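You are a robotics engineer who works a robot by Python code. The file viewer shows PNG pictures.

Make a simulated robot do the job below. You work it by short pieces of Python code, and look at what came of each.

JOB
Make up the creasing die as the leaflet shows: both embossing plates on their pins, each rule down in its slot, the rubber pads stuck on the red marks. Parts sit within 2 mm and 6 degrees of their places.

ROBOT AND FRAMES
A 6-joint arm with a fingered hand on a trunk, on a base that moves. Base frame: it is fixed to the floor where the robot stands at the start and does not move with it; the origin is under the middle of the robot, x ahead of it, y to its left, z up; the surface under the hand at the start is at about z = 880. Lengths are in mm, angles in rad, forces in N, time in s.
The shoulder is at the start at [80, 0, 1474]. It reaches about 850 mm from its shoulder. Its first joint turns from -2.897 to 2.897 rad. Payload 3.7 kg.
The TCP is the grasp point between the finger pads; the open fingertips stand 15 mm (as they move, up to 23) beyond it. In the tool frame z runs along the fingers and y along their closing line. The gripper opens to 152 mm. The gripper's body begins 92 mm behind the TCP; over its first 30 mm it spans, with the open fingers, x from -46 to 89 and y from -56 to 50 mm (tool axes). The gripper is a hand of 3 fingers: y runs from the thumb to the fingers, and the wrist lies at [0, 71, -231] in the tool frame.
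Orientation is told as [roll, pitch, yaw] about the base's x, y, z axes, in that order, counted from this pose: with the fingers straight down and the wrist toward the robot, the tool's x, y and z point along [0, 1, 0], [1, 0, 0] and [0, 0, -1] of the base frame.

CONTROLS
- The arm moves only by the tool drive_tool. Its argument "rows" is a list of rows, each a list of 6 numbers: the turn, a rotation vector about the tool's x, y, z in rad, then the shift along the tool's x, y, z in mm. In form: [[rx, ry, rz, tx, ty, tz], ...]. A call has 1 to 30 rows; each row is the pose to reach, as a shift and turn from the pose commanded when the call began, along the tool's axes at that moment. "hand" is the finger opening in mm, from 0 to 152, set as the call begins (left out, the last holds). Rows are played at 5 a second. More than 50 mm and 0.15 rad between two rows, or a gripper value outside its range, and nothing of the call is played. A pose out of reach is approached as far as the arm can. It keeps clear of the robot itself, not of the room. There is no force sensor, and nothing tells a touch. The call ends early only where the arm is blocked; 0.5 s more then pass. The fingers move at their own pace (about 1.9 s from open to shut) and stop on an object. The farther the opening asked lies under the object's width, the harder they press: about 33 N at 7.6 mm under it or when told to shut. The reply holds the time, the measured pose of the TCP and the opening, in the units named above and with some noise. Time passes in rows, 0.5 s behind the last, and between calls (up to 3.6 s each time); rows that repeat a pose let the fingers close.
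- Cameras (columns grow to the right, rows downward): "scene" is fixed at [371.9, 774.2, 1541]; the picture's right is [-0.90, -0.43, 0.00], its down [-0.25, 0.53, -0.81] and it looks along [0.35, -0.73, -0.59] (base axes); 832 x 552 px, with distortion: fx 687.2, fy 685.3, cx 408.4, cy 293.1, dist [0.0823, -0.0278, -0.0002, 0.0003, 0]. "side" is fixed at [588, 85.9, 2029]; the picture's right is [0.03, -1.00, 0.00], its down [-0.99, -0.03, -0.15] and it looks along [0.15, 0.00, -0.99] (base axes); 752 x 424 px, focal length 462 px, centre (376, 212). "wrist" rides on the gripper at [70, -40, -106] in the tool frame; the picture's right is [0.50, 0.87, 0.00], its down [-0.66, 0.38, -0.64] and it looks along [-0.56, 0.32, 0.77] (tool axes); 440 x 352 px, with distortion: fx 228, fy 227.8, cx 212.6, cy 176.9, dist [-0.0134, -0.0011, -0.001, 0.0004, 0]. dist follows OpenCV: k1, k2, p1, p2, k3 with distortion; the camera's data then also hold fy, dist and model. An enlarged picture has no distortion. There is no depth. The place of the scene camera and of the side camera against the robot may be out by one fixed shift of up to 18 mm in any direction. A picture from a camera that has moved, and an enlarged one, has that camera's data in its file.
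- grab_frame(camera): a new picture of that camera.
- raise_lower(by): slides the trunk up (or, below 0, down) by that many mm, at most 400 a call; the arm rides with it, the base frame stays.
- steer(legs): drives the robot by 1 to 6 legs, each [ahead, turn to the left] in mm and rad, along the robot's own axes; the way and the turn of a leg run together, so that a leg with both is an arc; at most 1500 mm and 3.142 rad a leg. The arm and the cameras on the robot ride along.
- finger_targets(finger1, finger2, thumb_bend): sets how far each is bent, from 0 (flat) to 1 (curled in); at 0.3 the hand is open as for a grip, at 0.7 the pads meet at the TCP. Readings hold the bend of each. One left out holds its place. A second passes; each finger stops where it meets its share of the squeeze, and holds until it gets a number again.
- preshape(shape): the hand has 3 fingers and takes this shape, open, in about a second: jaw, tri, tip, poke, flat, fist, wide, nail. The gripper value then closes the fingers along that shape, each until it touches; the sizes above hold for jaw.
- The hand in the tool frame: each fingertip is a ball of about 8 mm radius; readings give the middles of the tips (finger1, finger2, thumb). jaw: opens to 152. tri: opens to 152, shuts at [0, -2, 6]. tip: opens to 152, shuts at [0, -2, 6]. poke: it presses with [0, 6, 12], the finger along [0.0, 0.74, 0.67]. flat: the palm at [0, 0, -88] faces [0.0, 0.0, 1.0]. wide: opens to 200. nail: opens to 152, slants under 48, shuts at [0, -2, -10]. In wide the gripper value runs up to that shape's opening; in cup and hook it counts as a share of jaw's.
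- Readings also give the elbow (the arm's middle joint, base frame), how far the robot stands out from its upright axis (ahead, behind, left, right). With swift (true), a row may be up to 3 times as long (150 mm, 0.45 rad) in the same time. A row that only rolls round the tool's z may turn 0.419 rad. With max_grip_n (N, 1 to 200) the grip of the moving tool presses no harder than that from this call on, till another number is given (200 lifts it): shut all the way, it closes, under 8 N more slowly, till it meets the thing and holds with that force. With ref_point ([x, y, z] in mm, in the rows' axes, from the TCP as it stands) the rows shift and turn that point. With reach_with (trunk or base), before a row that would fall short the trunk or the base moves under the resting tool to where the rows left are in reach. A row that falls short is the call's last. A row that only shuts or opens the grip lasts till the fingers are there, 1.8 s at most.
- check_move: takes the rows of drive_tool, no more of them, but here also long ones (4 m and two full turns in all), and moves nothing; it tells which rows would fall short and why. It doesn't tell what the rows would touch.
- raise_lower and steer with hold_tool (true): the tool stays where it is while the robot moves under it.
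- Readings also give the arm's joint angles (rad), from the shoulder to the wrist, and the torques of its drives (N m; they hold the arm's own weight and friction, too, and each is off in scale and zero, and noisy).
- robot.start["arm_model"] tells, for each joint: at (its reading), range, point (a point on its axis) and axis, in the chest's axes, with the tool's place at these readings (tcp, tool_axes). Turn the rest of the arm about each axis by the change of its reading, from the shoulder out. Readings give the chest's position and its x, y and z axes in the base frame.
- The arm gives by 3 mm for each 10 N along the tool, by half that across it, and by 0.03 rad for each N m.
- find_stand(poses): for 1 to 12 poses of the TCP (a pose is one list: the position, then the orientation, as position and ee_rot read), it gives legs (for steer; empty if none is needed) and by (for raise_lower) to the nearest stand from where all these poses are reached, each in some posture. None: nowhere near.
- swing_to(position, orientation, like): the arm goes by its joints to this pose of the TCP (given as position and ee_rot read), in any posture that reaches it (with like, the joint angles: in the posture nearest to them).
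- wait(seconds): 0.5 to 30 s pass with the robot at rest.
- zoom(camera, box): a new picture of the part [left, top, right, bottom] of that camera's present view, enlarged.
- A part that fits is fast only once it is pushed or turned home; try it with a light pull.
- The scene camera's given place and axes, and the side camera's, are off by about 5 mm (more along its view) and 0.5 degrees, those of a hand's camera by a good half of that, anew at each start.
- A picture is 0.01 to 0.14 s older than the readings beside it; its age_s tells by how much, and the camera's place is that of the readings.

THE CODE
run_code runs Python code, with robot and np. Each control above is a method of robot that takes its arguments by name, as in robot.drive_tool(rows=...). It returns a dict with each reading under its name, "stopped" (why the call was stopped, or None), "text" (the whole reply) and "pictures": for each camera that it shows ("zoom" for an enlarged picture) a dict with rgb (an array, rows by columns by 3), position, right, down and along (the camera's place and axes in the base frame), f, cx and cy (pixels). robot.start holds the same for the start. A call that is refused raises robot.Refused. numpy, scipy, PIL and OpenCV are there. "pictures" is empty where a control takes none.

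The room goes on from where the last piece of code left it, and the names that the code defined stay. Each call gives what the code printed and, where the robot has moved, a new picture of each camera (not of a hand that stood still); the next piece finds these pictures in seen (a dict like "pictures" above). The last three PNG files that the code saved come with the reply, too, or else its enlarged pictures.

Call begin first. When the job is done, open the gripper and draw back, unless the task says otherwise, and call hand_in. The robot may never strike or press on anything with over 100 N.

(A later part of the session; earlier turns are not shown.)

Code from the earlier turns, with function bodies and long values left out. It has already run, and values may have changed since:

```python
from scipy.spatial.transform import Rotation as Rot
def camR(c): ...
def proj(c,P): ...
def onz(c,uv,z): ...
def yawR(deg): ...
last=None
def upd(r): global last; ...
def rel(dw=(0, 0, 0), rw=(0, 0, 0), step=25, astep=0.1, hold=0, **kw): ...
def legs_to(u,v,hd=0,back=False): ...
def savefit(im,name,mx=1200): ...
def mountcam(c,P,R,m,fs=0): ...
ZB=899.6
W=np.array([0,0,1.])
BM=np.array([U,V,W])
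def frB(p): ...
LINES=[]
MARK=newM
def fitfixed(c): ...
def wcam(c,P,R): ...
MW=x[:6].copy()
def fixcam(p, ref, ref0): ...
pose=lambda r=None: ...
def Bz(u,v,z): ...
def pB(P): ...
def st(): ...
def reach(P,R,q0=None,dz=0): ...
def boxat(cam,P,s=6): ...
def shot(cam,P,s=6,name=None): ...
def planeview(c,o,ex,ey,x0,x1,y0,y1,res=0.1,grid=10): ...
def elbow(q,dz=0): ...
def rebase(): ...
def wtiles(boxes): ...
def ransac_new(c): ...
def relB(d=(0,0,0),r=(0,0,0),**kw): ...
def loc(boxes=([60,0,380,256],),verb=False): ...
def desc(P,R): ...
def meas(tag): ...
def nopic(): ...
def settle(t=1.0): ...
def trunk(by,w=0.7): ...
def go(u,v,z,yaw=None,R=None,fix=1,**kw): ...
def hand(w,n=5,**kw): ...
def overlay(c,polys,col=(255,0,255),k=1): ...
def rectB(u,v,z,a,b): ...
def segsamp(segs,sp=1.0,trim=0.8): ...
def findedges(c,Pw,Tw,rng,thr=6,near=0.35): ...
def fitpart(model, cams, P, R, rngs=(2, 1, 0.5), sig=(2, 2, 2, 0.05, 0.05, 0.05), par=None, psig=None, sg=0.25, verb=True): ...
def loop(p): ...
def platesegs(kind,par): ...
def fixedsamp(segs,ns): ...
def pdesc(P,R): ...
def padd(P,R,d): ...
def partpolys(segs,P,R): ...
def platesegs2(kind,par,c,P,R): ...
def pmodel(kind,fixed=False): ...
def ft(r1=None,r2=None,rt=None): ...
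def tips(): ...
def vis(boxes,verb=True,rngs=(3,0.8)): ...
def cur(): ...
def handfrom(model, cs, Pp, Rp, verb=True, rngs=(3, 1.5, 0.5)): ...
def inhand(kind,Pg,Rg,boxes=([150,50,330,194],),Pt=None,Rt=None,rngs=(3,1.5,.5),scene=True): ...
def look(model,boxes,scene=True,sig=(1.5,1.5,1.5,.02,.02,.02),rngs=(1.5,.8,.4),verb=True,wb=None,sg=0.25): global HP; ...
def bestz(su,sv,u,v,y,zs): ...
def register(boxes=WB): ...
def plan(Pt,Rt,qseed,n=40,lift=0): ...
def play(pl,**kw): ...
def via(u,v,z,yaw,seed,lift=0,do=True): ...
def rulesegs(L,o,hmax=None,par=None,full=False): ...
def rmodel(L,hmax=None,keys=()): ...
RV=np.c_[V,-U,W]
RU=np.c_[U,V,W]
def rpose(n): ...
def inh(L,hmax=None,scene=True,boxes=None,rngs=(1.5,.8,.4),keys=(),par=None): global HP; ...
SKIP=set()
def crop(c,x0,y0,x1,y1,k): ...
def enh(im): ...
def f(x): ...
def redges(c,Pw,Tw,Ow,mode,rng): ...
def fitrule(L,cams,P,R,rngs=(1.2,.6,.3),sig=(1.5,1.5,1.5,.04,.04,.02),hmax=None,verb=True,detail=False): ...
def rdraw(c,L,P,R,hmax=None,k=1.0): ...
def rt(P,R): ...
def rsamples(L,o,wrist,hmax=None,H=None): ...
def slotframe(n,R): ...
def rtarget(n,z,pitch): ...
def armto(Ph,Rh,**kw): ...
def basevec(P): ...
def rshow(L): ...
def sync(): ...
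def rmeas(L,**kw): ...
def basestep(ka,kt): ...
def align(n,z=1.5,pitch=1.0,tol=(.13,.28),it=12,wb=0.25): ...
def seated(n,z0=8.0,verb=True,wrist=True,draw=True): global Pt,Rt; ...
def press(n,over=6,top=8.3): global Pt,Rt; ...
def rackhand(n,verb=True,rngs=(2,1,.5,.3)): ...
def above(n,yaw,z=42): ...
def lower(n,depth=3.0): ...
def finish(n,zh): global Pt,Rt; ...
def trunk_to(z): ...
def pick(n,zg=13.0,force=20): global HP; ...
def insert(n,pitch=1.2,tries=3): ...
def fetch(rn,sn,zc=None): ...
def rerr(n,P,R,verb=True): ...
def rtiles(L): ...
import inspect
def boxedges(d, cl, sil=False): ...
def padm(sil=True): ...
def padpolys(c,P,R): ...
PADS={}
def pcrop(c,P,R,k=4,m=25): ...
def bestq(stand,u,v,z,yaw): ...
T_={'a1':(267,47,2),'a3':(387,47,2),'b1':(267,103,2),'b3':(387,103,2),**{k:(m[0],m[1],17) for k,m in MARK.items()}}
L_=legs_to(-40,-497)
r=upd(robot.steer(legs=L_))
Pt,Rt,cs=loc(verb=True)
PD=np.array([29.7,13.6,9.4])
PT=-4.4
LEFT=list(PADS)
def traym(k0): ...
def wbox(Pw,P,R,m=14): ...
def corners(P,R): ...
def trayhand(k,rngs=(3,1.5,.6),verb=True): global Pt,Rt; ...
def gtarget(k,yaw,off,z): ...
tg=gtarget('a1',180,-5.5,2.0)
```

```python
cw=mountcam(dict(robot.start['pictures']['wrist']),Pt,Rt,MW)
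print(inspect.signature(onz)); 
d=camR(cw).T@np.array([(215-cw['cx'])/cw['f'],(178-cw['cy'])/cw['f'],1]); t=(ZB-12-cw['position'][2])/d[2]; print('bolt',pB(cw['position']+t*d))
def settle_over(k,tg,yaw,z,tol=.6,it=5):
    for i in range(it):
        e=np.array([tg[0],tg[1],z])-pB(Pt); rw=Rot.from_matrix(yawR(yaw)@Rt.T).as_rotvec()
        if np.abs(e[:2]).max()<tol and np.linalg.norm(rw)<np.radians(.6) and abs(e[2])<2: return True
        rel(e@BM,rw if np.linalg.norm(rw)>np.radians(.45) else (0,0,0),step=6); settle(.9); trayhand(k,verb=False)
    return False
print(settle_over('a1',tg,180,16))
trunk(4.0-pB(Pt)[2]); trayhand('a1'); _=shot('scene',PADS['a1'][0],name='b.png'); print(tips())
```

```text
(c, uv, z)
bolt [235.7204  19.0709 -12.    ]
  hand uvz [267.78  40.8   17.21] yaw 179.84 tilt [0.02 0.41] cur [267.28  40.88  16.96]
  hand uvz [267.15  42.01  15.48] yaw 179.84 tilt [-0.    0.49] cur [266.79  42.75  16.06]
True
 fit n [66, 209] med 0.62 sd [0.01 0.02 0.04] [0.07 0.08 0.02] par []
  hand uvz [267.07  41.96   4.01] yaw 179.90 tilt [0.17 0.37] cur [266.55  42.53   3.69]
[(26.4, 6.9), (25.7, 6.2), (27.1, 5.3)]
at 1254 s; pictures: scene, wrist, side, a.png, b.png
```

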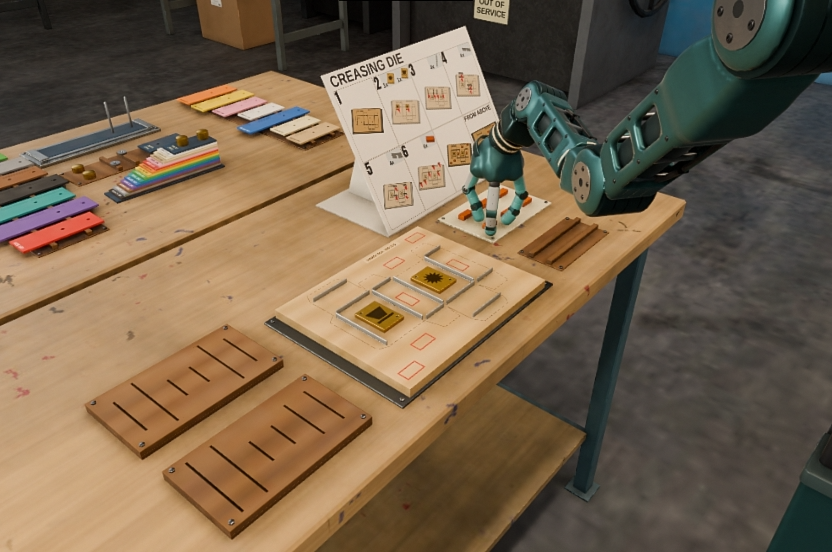

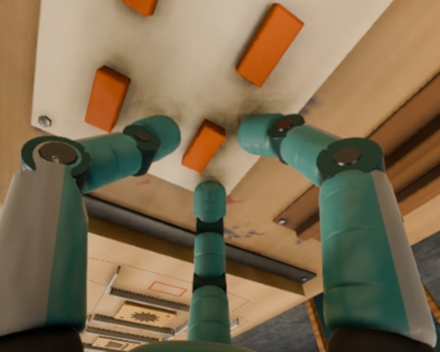

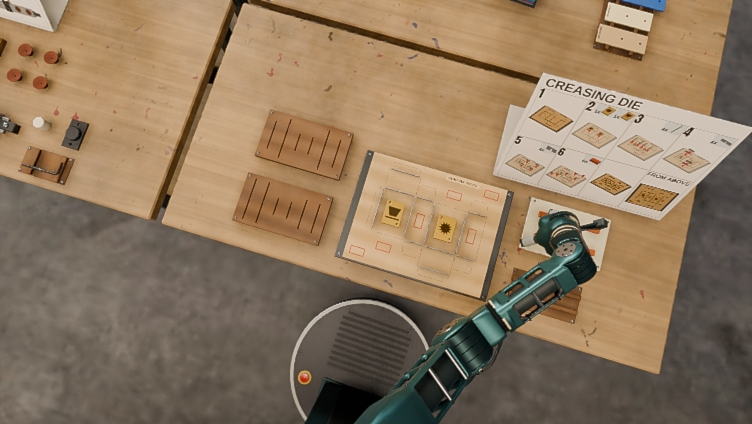

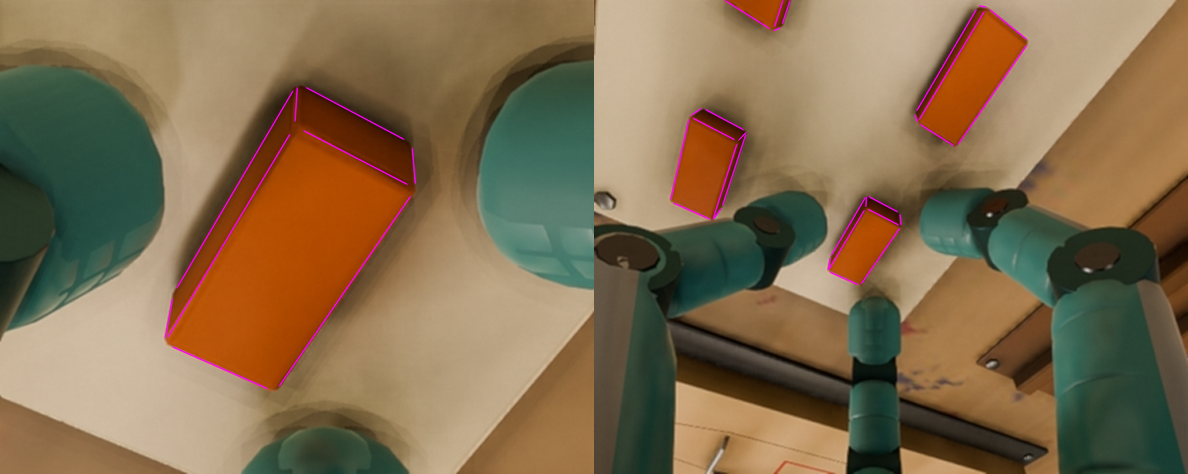

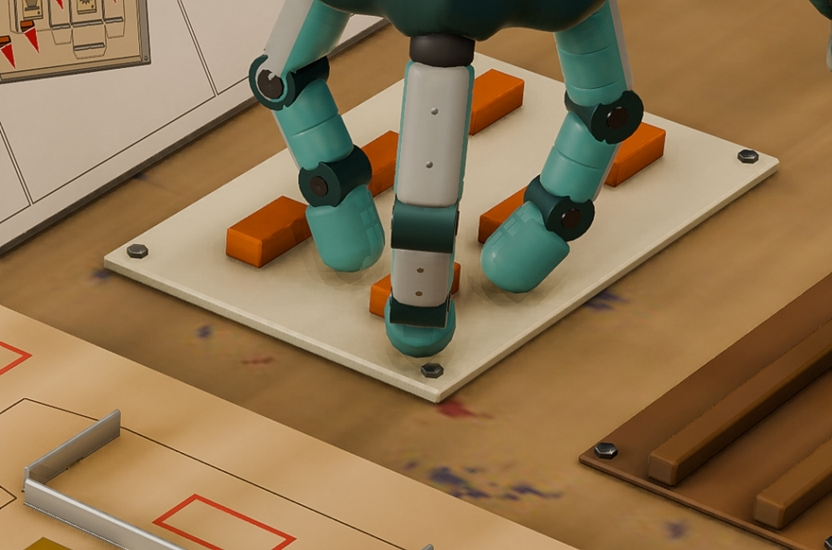

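```python
hand(32,n=3); print(tips()); trunk(-2.0); trayhand('a1',verb=False)
hand(0,n=10,max_grip_n=7); print(tips(),last.get('opening'),[k for k in last if 'open' in k or 'bend' in k])
P0,R0_=cur(); Pp,Rp=PADS['a1']; Pb,Rb_=Pt,Rt
LEFT.remove('a1'); trayhand('a2',verb=False)
cs=wtiles([wbox(corners(Pp,Rp),Pt,Rt)]); cams=[wcam(cs[0],Pt,Rt),shot('scene',Pp)]
P,R,par,Es=fitpart(padm(),cams,Pp,Rp,rngs=(2.5,1.2,.6),sig=(1.5,1.5,.7,.05,.03,.05)); print(pdesc(P,R),Rt.T@(P-Pt))
savefit(overlay(cams[0],padpolys(cams[0],P,R),k=2),'a.png'); savefit(overlay(cams[1],padpolys(cams[1],P,R)),'b.png')
```

```text
[(24.5, 5.6), (23.9, 6.8), (24.1, 5.3)]
  hand uvz [267.16  41.99   2.02] yaw 179.93 tilt [0.19 0.3 ] cur [266.68  41.97   2.02]
[(13.2, 3.8), (13.2, 4.9), (19.3, 6.8)] None ['bend']
  hand uvz [267.11  41.9    1.91] yaw 179.87 tilt [0.14 0.53] cur [266.89  42.24   2.4 ]
 fit n [38, 25] med 1.27 sd [0.03 0.03 0.03] [0.17 0.28 0.13] par []
uvz [267.27  49.05  -3.43] rot(u,v,z) [-9.27 -1.95  0.94] [ 0.1276 -7.1063  5.4142]
at 1260 s; pictures: scene, wrist, side, a.png, b.png
```

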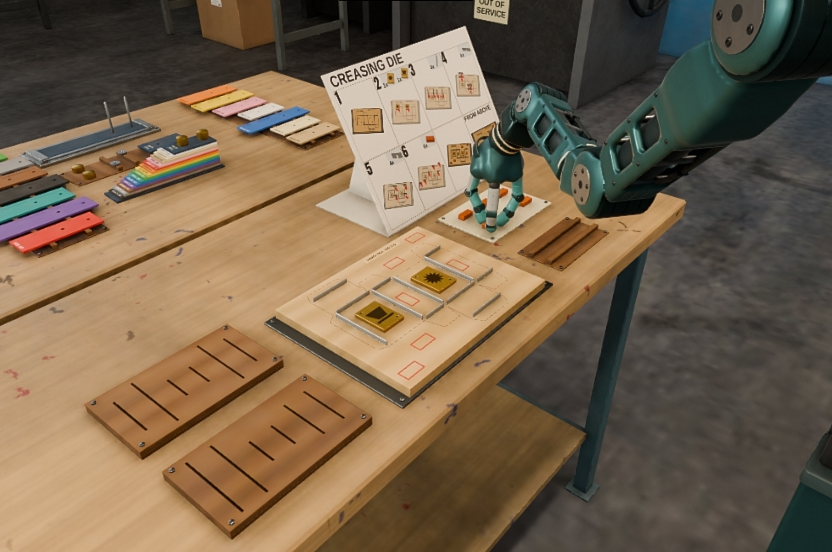

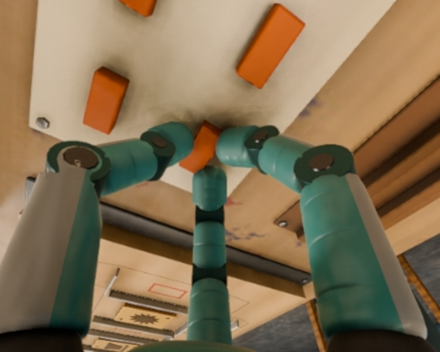

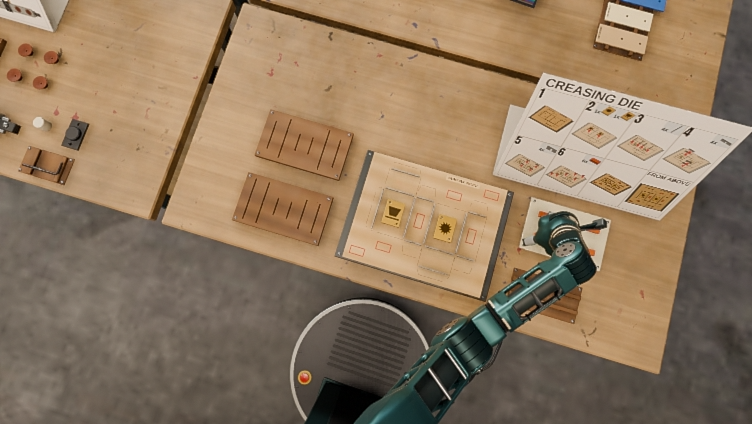

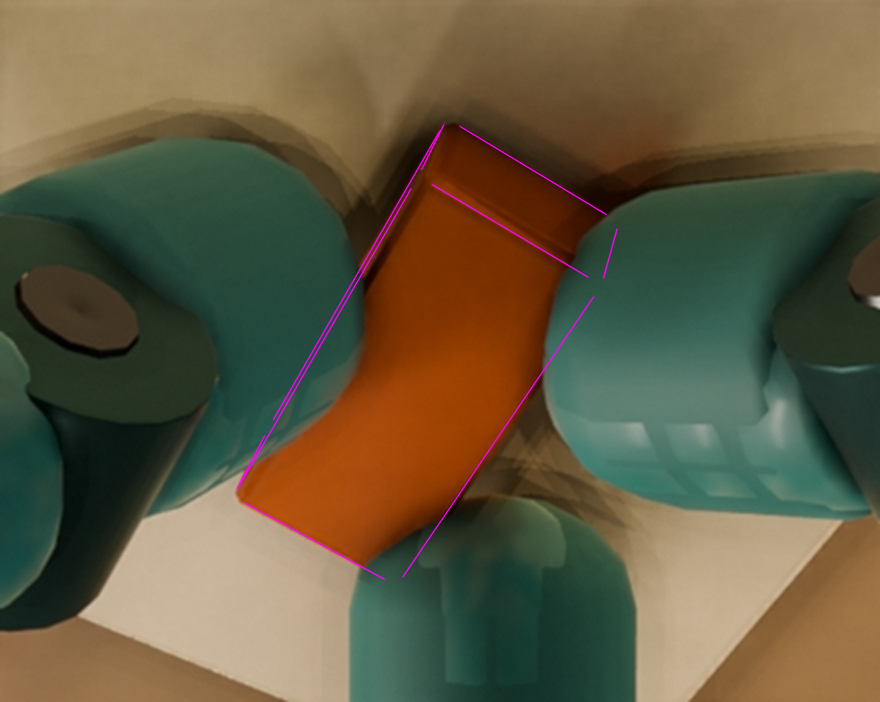

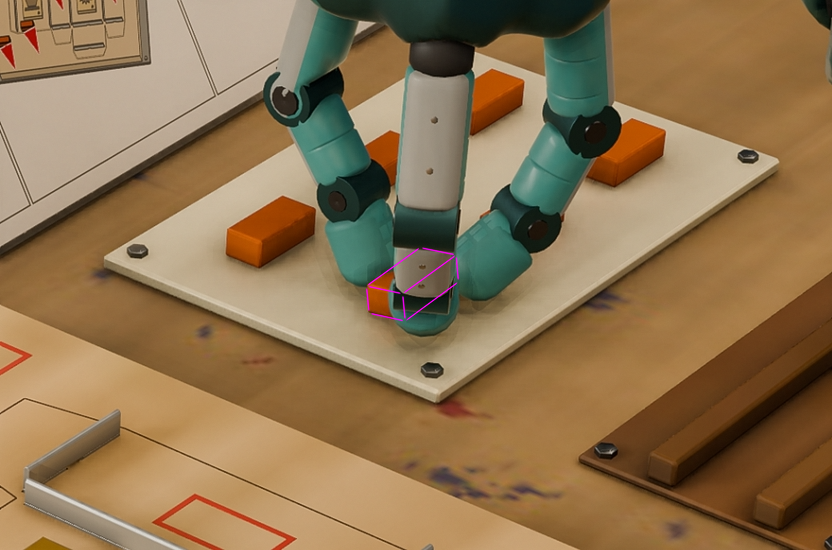

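```python
hand(28,n=4); print(tips())
def padfit(Pp,Rp,k_ref=None,sig=(1.5,1.5,.7,.05,.03,.05),rngs=(2.5,1.2,.6),scene=True,side=False,draw=True,verb=True):
    cs=wtiles([wbox(corners(Pp,Rp),Pt,Rt)]); cams=[wcam(cs[0],Pt,Rt)]+([shot('scene',Pp)] if scene else [])+([shot('side',Pp)] if side else [])
    P,R,par,Es=fitpart(padm(),cams,Pp,Rp,rngs=rngs,sig=sig,verb=verb); print(' pad',pdesc(P,R),'in tool',np.round(Rt.T@(P-Pt),2))
    if draw:
        savefit(overlay(cams[0],padpolys(cams[0],P,R),k=1.6),'a.png')
        if scene: savefit(overlay(cams[1],padpolys(cams[1],P,R)),'b.png')
    return P,R
trayhand('a2',verb=False); P,R=padfit(*PADS['a1'],sig=(2,2,.05,.001,.001,.05))
```

```text
[(22.1, 6.6), (22.9, 5.4), (22.9, 5.7)]
  hand uvz [267.14  41.95   1.95] yaw 179.88 tilt [0.14 0.43] cur [266.68  41.97   2.02]
 fit n [65, 31] med 1.01 sd [0.01 0.02 0.03] [0.06 0.06 0.07] par []
 pad uvz [267.34  47.94  -4.52] rot(u,v,z) [ 0.07 -0.03  0.36] in tool [ 0.17 -5.94  6.51]
at 1262 s; pictures: scene, wrist, side, a.png, b.png
```

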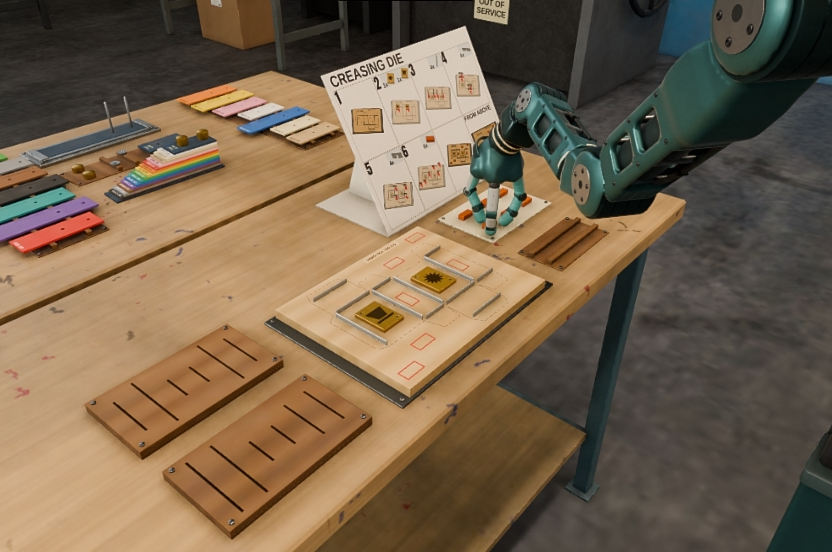

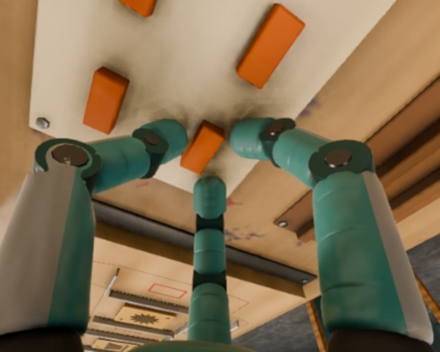

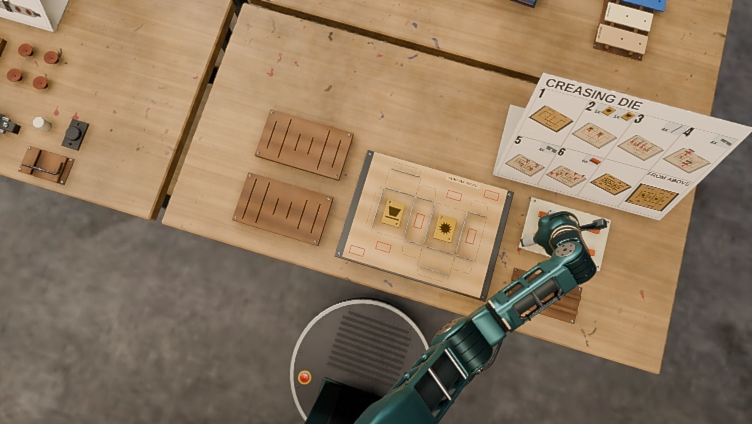

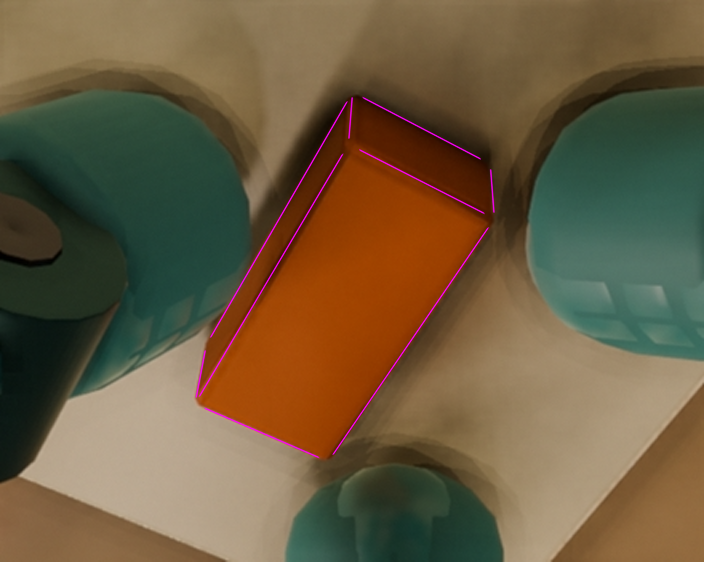

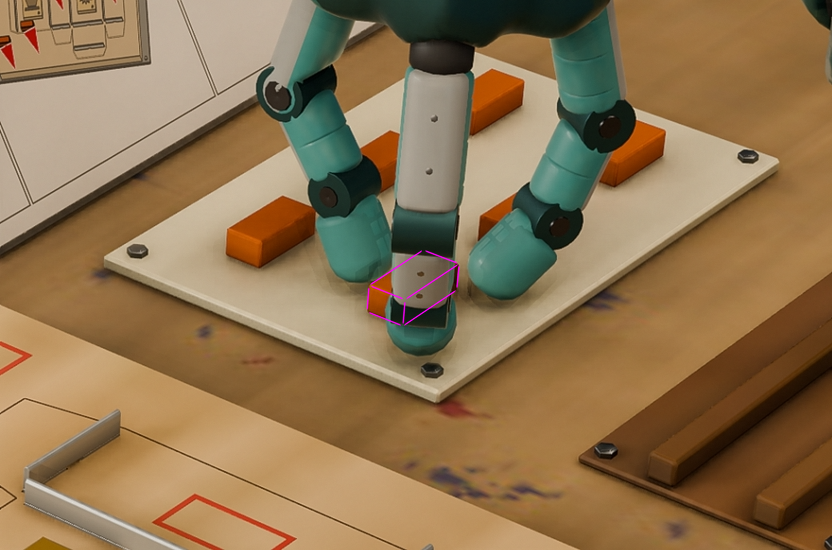

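```python
print(ft(16.5,16.5,19.5),last['bend']); trayhand('a2',verb=False); P2,R2=padfit(P,R)
```

```text
[(18.4, 6.3), (18.4, 6.8), (22.1, 6.2)] [0.65, 0.65, 0.63]
  hand uvz [267.13  41.92   1.88] yaw 179.89 tilt [0.17 0.48] cur [266.68  41.97   2.02]
 fit n [54, 23] med 0.7 sd [0.03 0.03 0.04] [0.19 0.29 0.09] par []
 pad uvz [267.34  48.31  -4.3 ] rot(u,v,z) [ 0.72 -1.32  0.9 ] in tool [ 0.18 -6.34  6.24]
at 1264 s; pictures: scene, wrist, side, a.png, b.png
```

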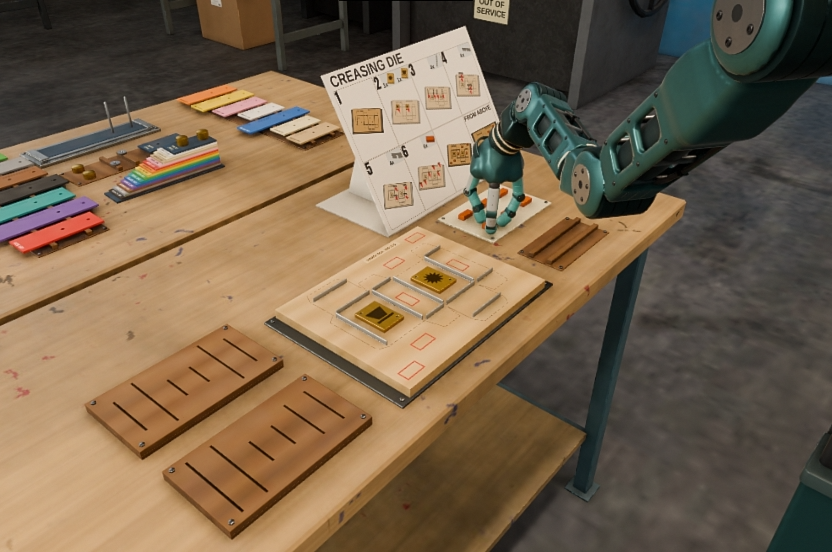

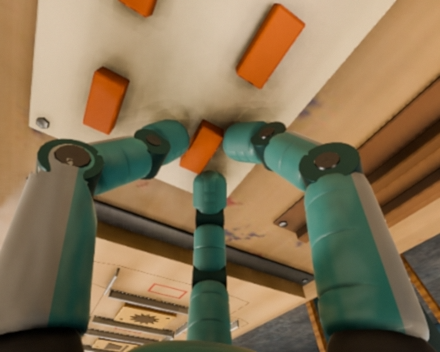

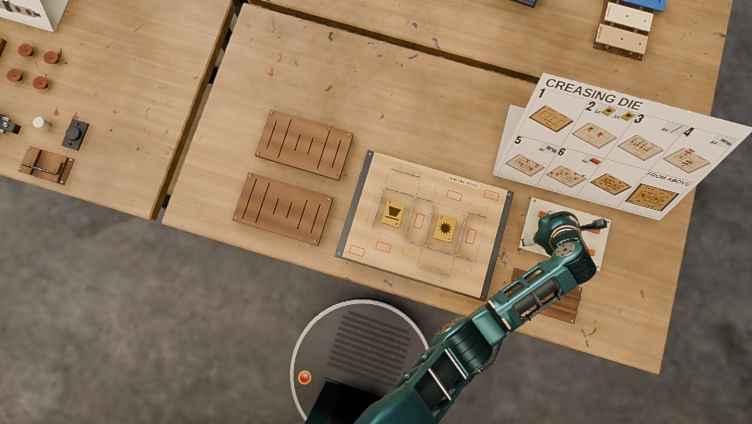

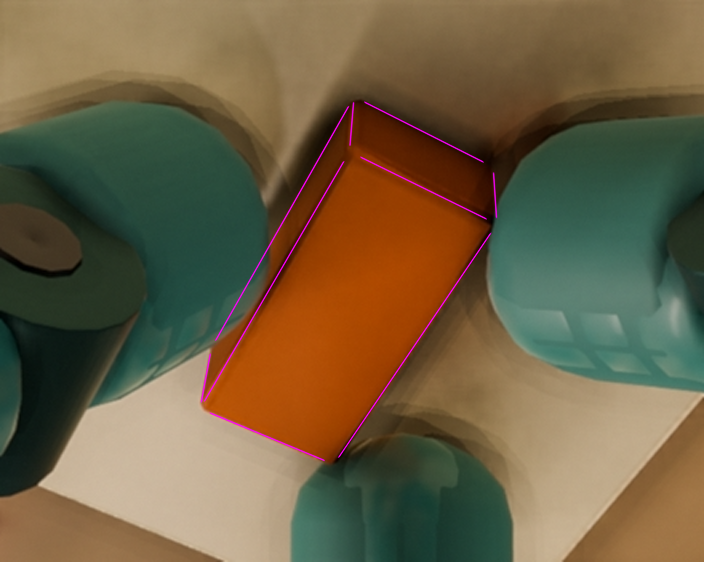

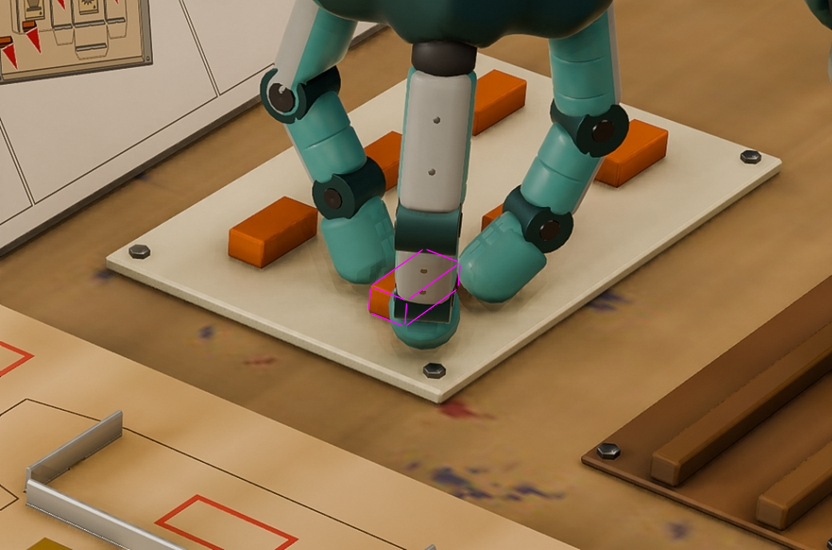

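```python
print(ft(15,15,17.0),last['bend']); P2,R2=padfit(P2,R2,draw=False)
HP=(Rt.T@(P2-Pt),Rt.T@R2)
trunk(6); print(tips()); trayhand('a2',verb=False); P3,R3=padfit(Pt+Rt@HP[0],Rt@HP[1],sig=(1.5,1.5,2,.05,.03,.05))
```

```text
[(15.8, 6.0), (16.7, 7.6), (17.9, 5.5)] [0.66, 0.65, 0.65]
 fit n [39, 19] med 0.84 sd [0.04 0.03 0.04] [0.21 0.41 0.14] par []
 pad uvz [267.49  47.6   -3.96] rot(u,v,z) [ 3.24 -2.31  0.46] in tool [ 0.33 -5.64  5.89]
[(16.1, 7.1), (16.7, 7.6), (17.9, 5.5)]
  hand uvz [267.32  41.92   8.03] yaw 179.88 tilt [0.06 0.4 ] cur [266.6   42.16   8.1 ]
 fit n [39, 18] med 0.49 sd [0.04 0.04 0.05] [0.21 0.43 0.13] par []
 pad uvz [267.66  47.43   2.06] rot(u,v,z) [ 4.53 -1.95  0.8 ] in tool [ 0.33 -5.48  6.01]
at 1267 s; pictures: scene, wrist, side, a.png, b.png
```

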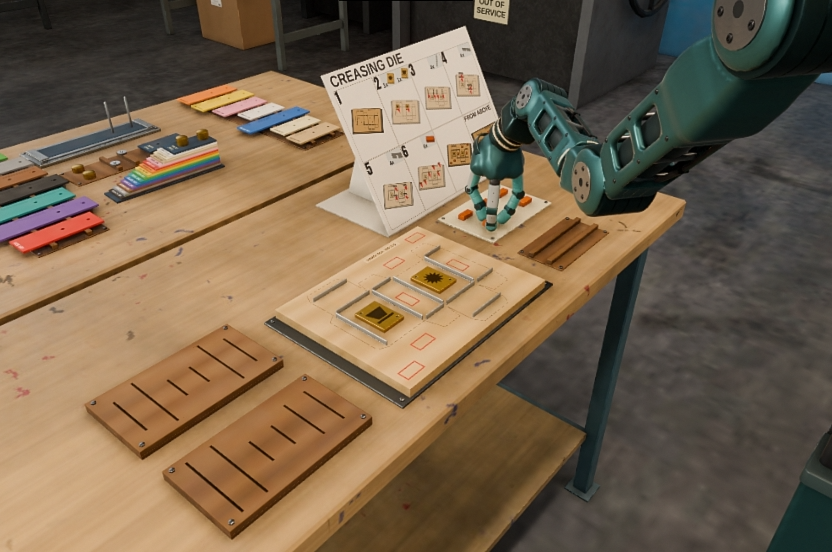

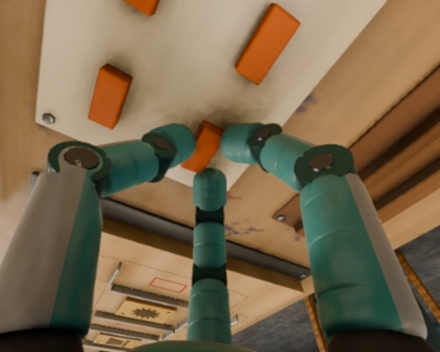

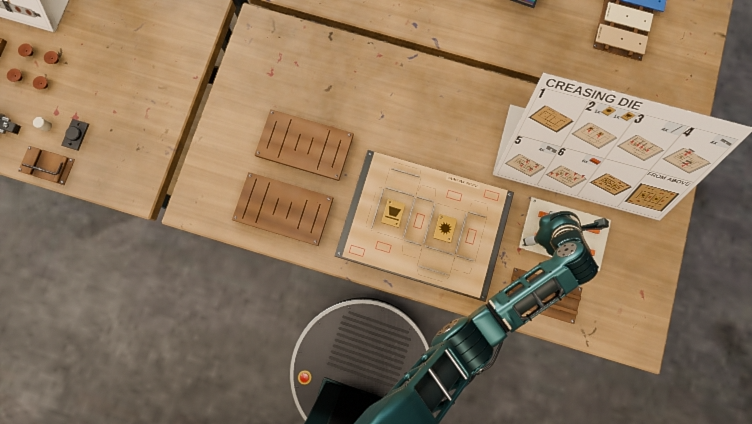

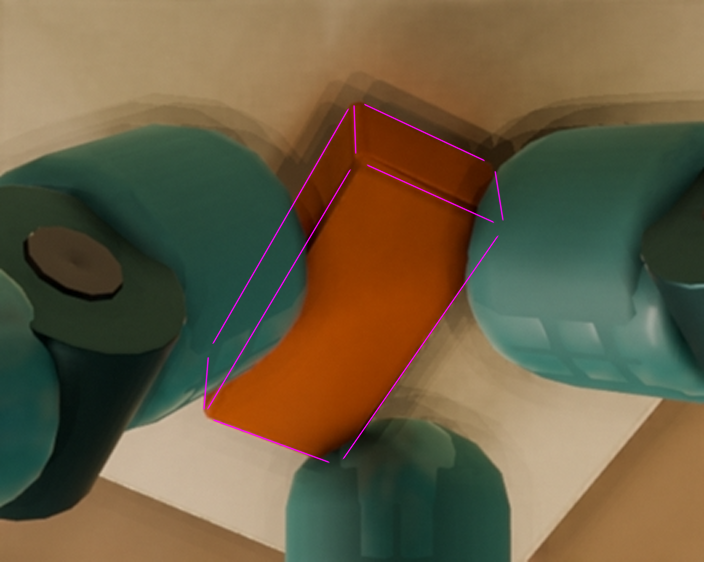

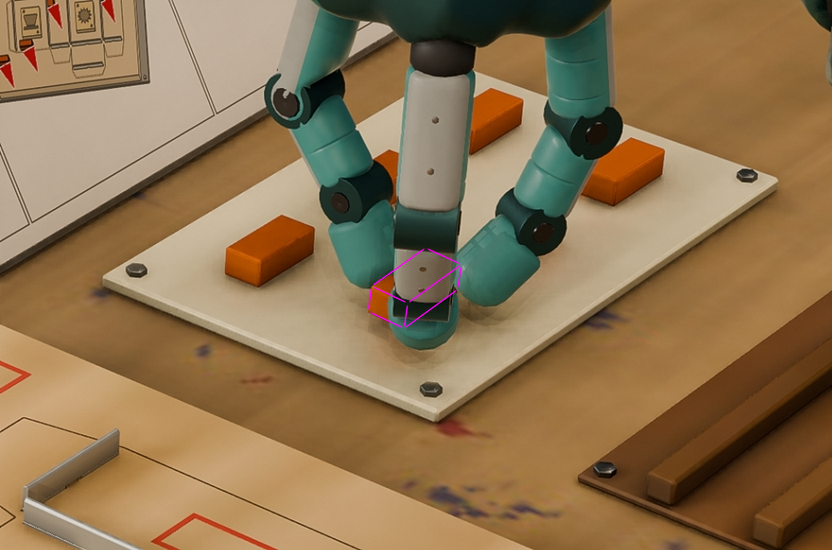

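```python
HP=(Rt.T@(P3-Pt),Rt.T@R3)
PH=9.7
def pmeas(draw=True,sig=(1,1,.6,.04,.03,.04),rngs=(1.5,.8,.5),verb=False,side=False):
    global Pt,Rt,HP
    Pt,Rt,cs=loc(); sync(); P,R=padfit(Pt+Rt@HP[0],Rt@HP[1],sig=sig,rngs=rngs,draw=draw,verb=verb,side=side); HP=(Rt.T@(P-Pt),Rt.T@R); return P,R
def perr(m,P,R):
    u,v,ax=MARK[m]; b=pB(P-PH*R[:,2]); d=BM@R[:,0]; a=np.degrees(np.arctan2(d[1],d[0]))-(0 if ax=='u' else 90); a=(a+90)%180-90
    print('  %s err uv %.2f %.2f bottom z %.2f yaw %.2f | hand z %.2f'%(m,b[0]-u,b[1]-v,b[2],a,pB(Pt)[2])); return np.array([b[0]-u,b[1]-v,b[2]]),a
def palign(m,z=4.0,tol=.4,it=10):
    for i in range(it):
        P,R=pmeas(); e,a=perr(m,P,R)
        if np.abs(e[:2]).max()<tol and abs(a)<1.0 and 2<e[2]<z+2.5: return True
        if i==it-1: break
        dz=z-e[2]; r=np.radians(-a) if abs(a)>.7 else 0
        relB((-e[0],-e[1],dz if abs(dz)>1 else 0),(0,0,r),step=6); settle(.9)
    return False
def over(m,yaw,z):
    u,v,ax=MARK[m]; p=pB(Bz(u,v,0)-yawR(yaw)@HP[0]); return p[0],p[1],z
relB((0,0,37),step=10); settle(.5); go(130,60,45,180,fix=0); trunk_to(1465); SKIP.add('T')
print([n for n,_,_,_ in LINES][-40:])
go(*over('T',180,30),180); print(last['joint angles']); P,R=pmeas(verb=True); perr('T',P,R)
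```

```text
['R', 'R', 'R', 'R', 'B', 'B', 'B', 'B', 'BL', 'BL', 'BL', 'BL', 'o', 'o', 'o', 'o', 'o', 'o', 'o', 'o', 'o', 'o', 'o', 'o', 'o', 'o', 'o', 'o', 'o', 'o', 'o', 'o', 'o', 'o', 'o', 'o', 'o', 'o', 'o', 'o']
[0.141, 0.417, 0.0, 1.267, 0.127, -1.002, 2.939]
 fit n [42, 26] med 0.49 sd [0.04 0.04 0.03] [0.22 0.42 0.12] par []
 pad uvz [39.63 84.59 23.49] rot(u,v,z) [ 6.16 -0.49  0.77] in tool [ 0.16 -5.21  6.74]
  T err uv -0.30 0.64 bottom z 13.84 yaw 0.77 | hand z 30.25
at 1277 s; pictures: scene, wrist, side, a.png, b.png
```

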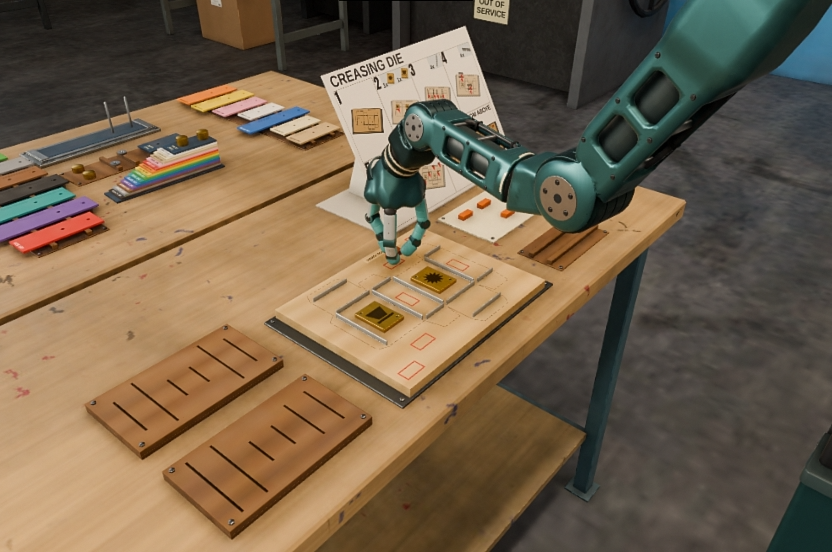

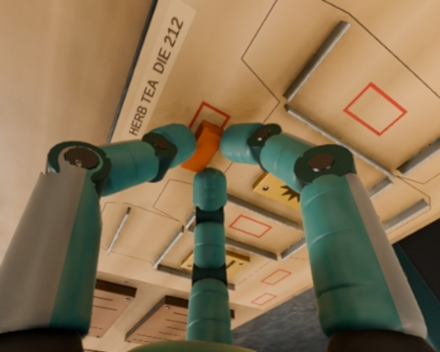

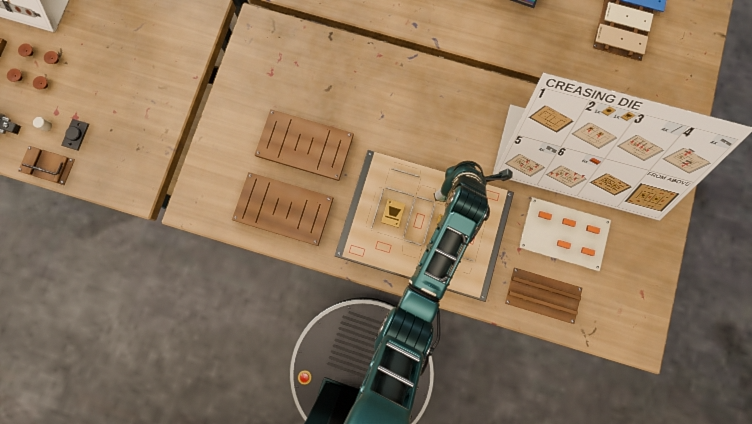

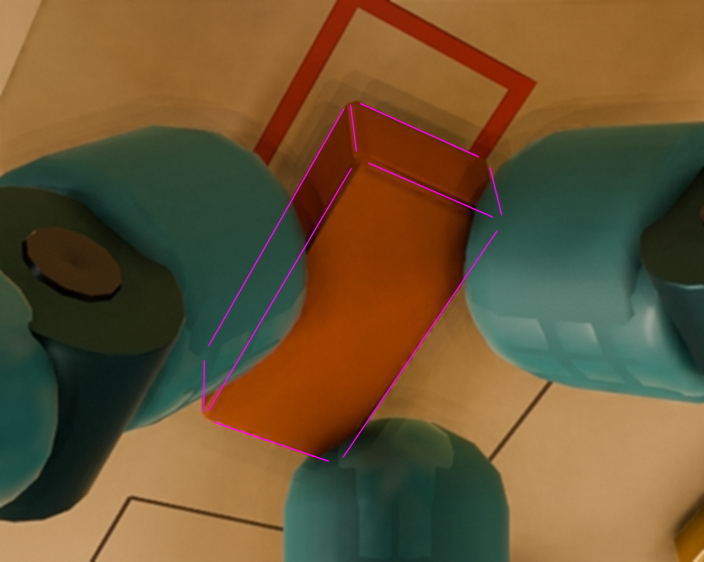

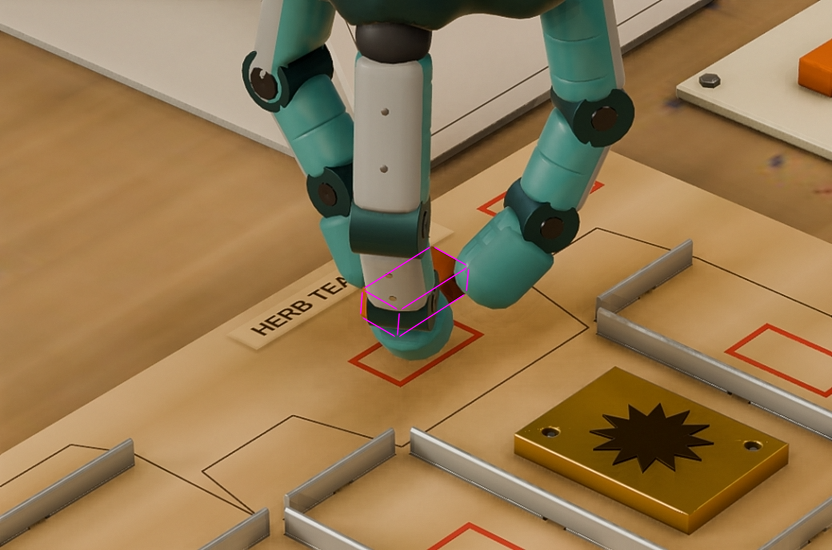

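```python
ok=palign('T'); print(ok)
if ok:
    P,R=Pt+Rt@HP[0],Rt@HP[1]; e,a=perr('T',P,R)
    by=max(-e[2]-0.1,15.5-pB(Pt)[2]); print(by); trunk(by); P,R=pmeas(verb=True); perr('T',P,R); print(tips())
```

```text
pad uvz [39.64 84.62 23.51] rot(u,v,z) [ 6.02 -0.4   0.74] in tool [ 0.16 -5.23  6.72]
  T err uv -0.31 0.63 bottom z 13.86 yaw 0.74 | hand z 30.25
 pad uvz [39.86 84.47 13.62] rot(u,v,z) [ 5.98 -0.33 -0.07] in tool [ 0.15 -5.26  6.79]
  T err uv -0.08 0.48 bottom z 3.97 yaw -0.07 | hand z 20.43
 pad uvz [40.52 83.72 13.47] rot(u,v,z) [ 5.9  -0.48  0.14] in tool [ 0.14 -5.26  6.81]
  T err uv 0.59 -0.29 bottom z 3.82 yaw 0.14 | hand z 20.31
 pad uvz [39.07 83.95 12.34] rot(u,v,z) [ 5.84 -0.7   0.06] in tool [ 0.12 -5.31  6.84]
  T err uv -0.81 -0.06 bottom z 2.69 yaw 0.06 | hand z 19.20
 pad uvz [40.6  83.3  13.81] rot(u,v,z) [ 6.04 -0.56 -0.07] in tool [ 0.14 -5.27  6.85]
  T err uv 0.70 -0.68 bottom z 4.16 yaw -0.07 | hand z 20.68
 pad uvz [40.   84.2  13.75] rot(u,v,z) [ 5.99 -0.51 -0.16] in tool [ 0.14 -5.32  6.82]
  T err uv 0.09 0.21 bottom z 4.10 yaw -0.16 | hand z 20.59
True
  T err uv 0.09 0.21 bottom z 4.10 yaw -0.16 | hand z 20.59
-4.198506172315524
 fit n [38, 24] med 0.95 sd [0.04 0.04 0.03] [0.24 0.48 0.14] par []
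 pad uvz [39.69 84.01  9.93] rot(u,v,z) [ 7.11 -1.72 -0.09] in tool [-0.19 -5.11  6.79]
  T err uv -0.01 0.21 bottom z 0.31 yaw -0.09 | hand z 16.74
[(15.5, 5.7), (16.7, 7.6), (17.9, 5.5)]
at 1285 s; pictures: scene, wrist, side, a.png, b.png
```

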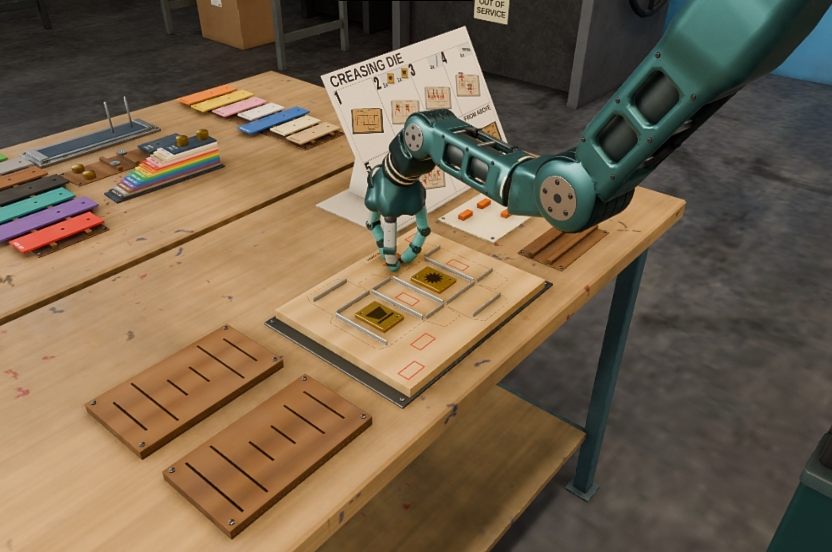

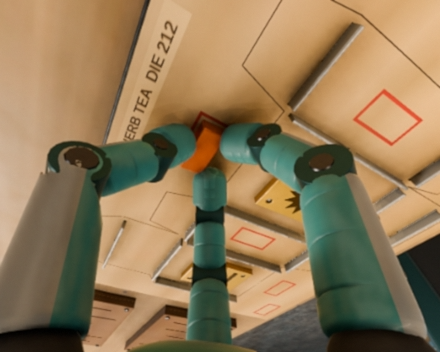

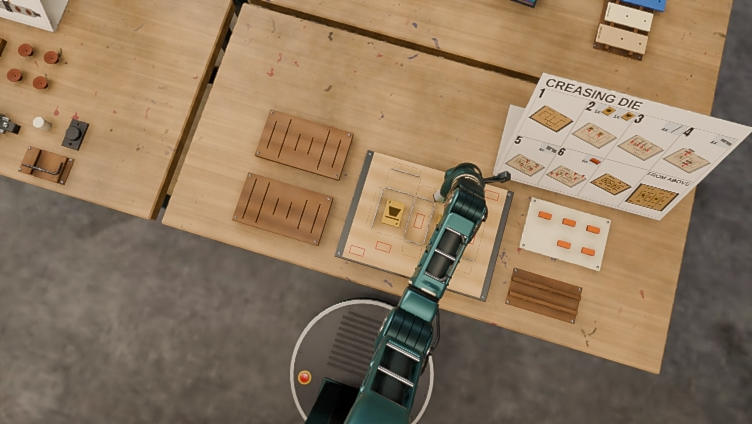

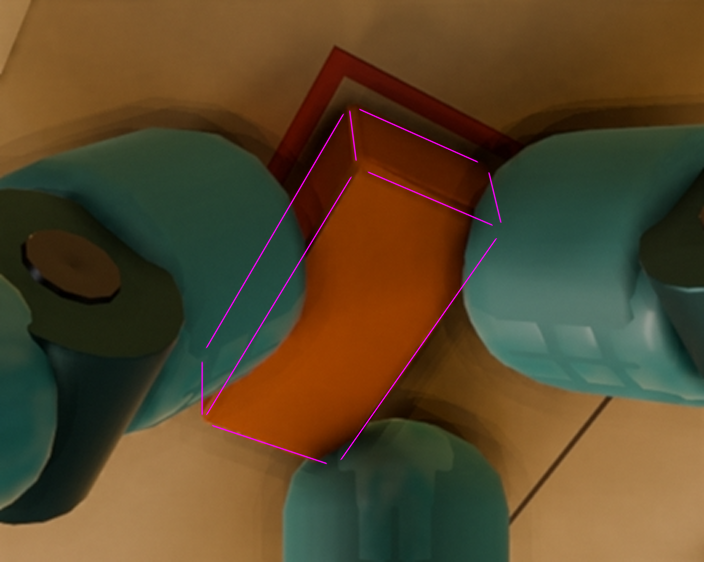

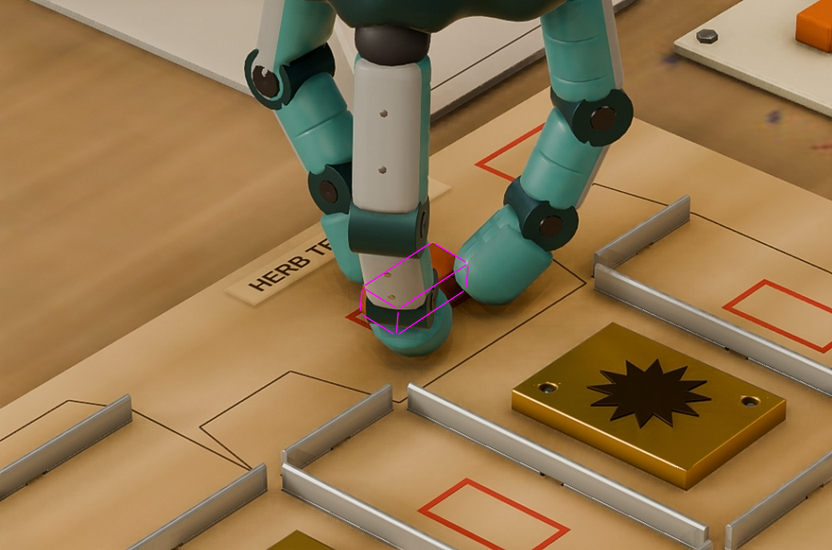

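```python
print(ft(22,22,24.5)); trunk(16)
def onmark(m,verb=True,P0=None):
    global Pt,Rt
    u,v,ax=MARK[m]; Pt,Rt,cs=loc(); sync()
    P,R=padfit(Bz(u,v,9.7) if P0 is None else P0,RU if ax=='u' else RV,sig=(1.5,1.5,.3,.01,.01,.05),rngs=(2,1,.5),verb=verb); perr(m,P,R); return P,R
P,R=onmark('T')
```

```text
[(23.1, 5.5), (22.8, 6.2), (24.4, 6.4)]
 fit n [52, 41] med 2.19 sd [0.03 0.02 0.02] [0.16 0.26 0.1 ] par []
 pad uvz [39.93 85.15  8.85] rot(u,v,z) [ 5.72 -3.27  1.43] in tool [-0.12 -7.14 23.98]
  T err uv 0.46 1.13 bottom z -0.78 yaw 1.43 | hand z 32.86
at 1288 s; pictures: scene, wrist, side, a.png, b.png
```

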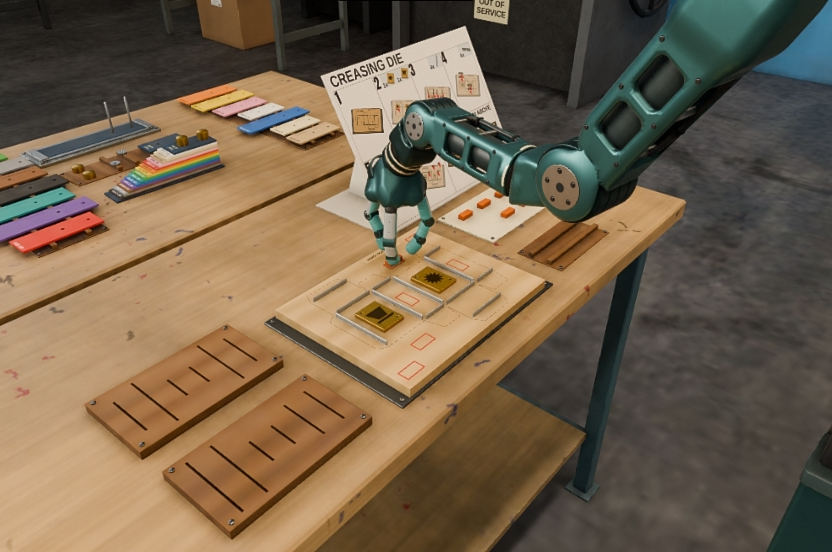

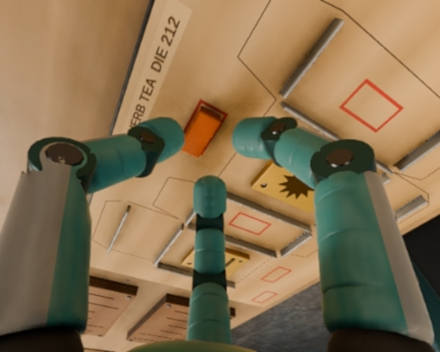

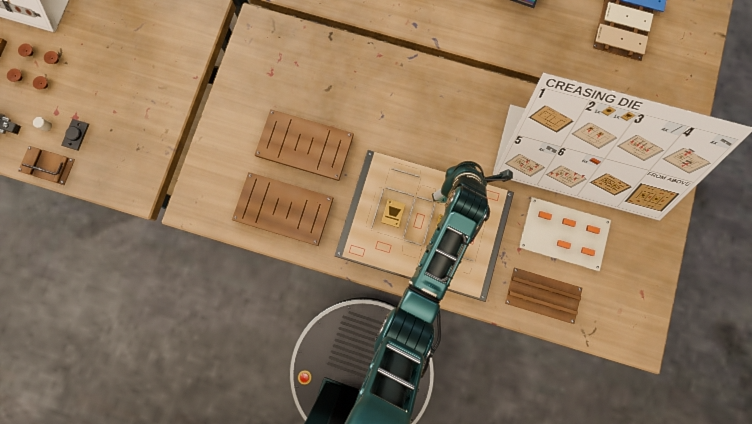

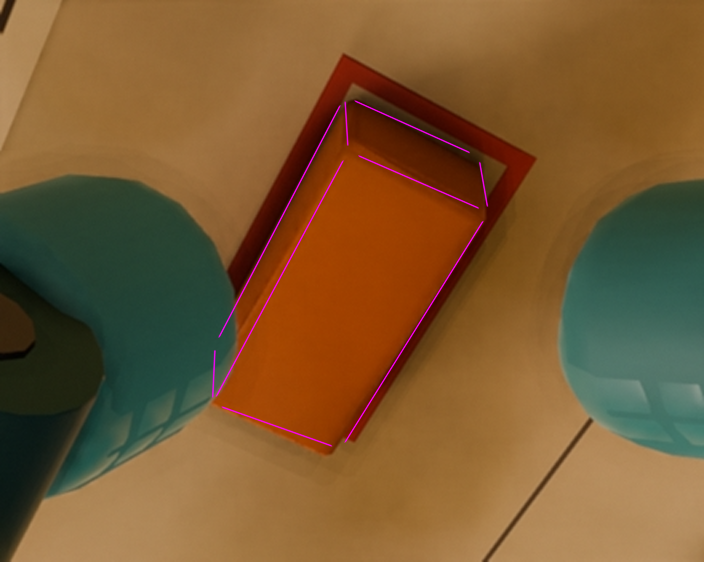

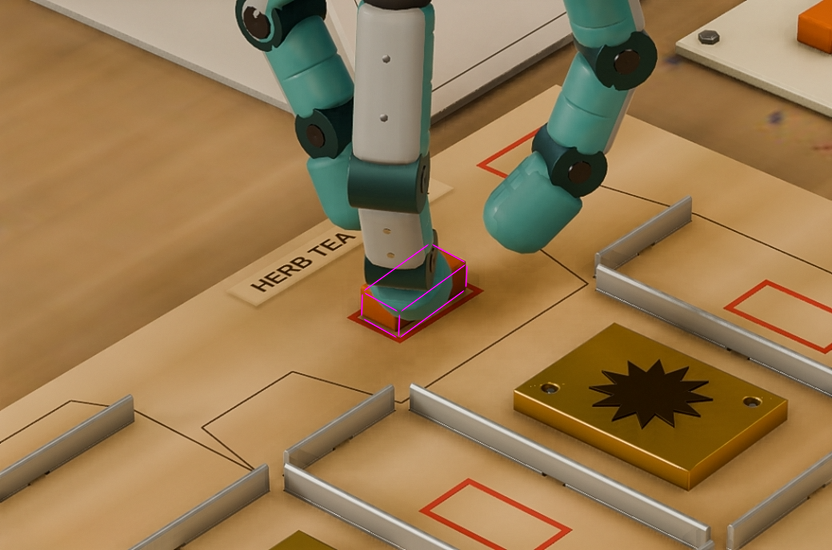

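```python
def topm(par,c,P,R):
    E=[e for e in boxedges(PD,R.T@(c['position']-P),True) if abs(e[0][2])<.01 and abs(e[1][2])<.01]
    return fixedsamp([(a,b) for a,b,n in E],[n*2 for a,b,n in E])
def onmark(m,verb=True,side=False,zfree=False,wrist=True):
    global Pt,Rt
    u,v,ax=MARK[m]; Pp,Rp=Bz(u,v,9.7),RU if ax=='u' else RV; cams=[]
    if wrist:
        Pt,Rt,cs=loc(); sync(); cams=[wcam(wtiles([wbox(corners(Pp,Rp),Pt,Rt)])[0],Pt,Rt)]
    cams+=[shot('scene',Pp)]+([shot('side',Pp)] if side else [])
    P,R,par,Es=fitpart(topm,cams,Pp,Rp,rngs=(1.2,.7,.4),sig=(1.5,1.5,1 if zfree else .02,.0003,.0003,.05),verb=verb); print(' pad',pdesc(P,R)); perr(m,P,R)
    if wrist: savefit(overlay(cams[0],padpolys(cams[0],P,R),k=1.6),'a.png')
    c=cams[1 if wrist else 0]; im=overlay(c,padpolys(c,P,R),k=2.5); savefit(im[440:940,640:1440],'b.png')
    return P,R
P,R=onmark('T',zfree=True); P,R=onmark('T')
```

```text
fit n [50, 22] med 1.51 sd [0.02 0.02 0.02] [0.02 0.02 0.09] par []
 pad uvz [40.17 85.08  9.46] rot(u,v,z) [-0.    0.    2.79]
  T err uv 0.17 0.08 bottom z -0.24 yaw 2.79 | hand z 32.86
 fit n [50, 21] med 1.58 sd [0.02 0.02 0.02] [0.02 0.02 0.09] par []
 pad uvz [40.18 85.11  9.5 ] rot(u,v,z) [-0.    0.01  2.75]
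  T err uv 0.18 0.11 bottom z -0.20 yaw 2.75 | hand z 32.86
at 1288 s; pictures: a.png, b.png
```

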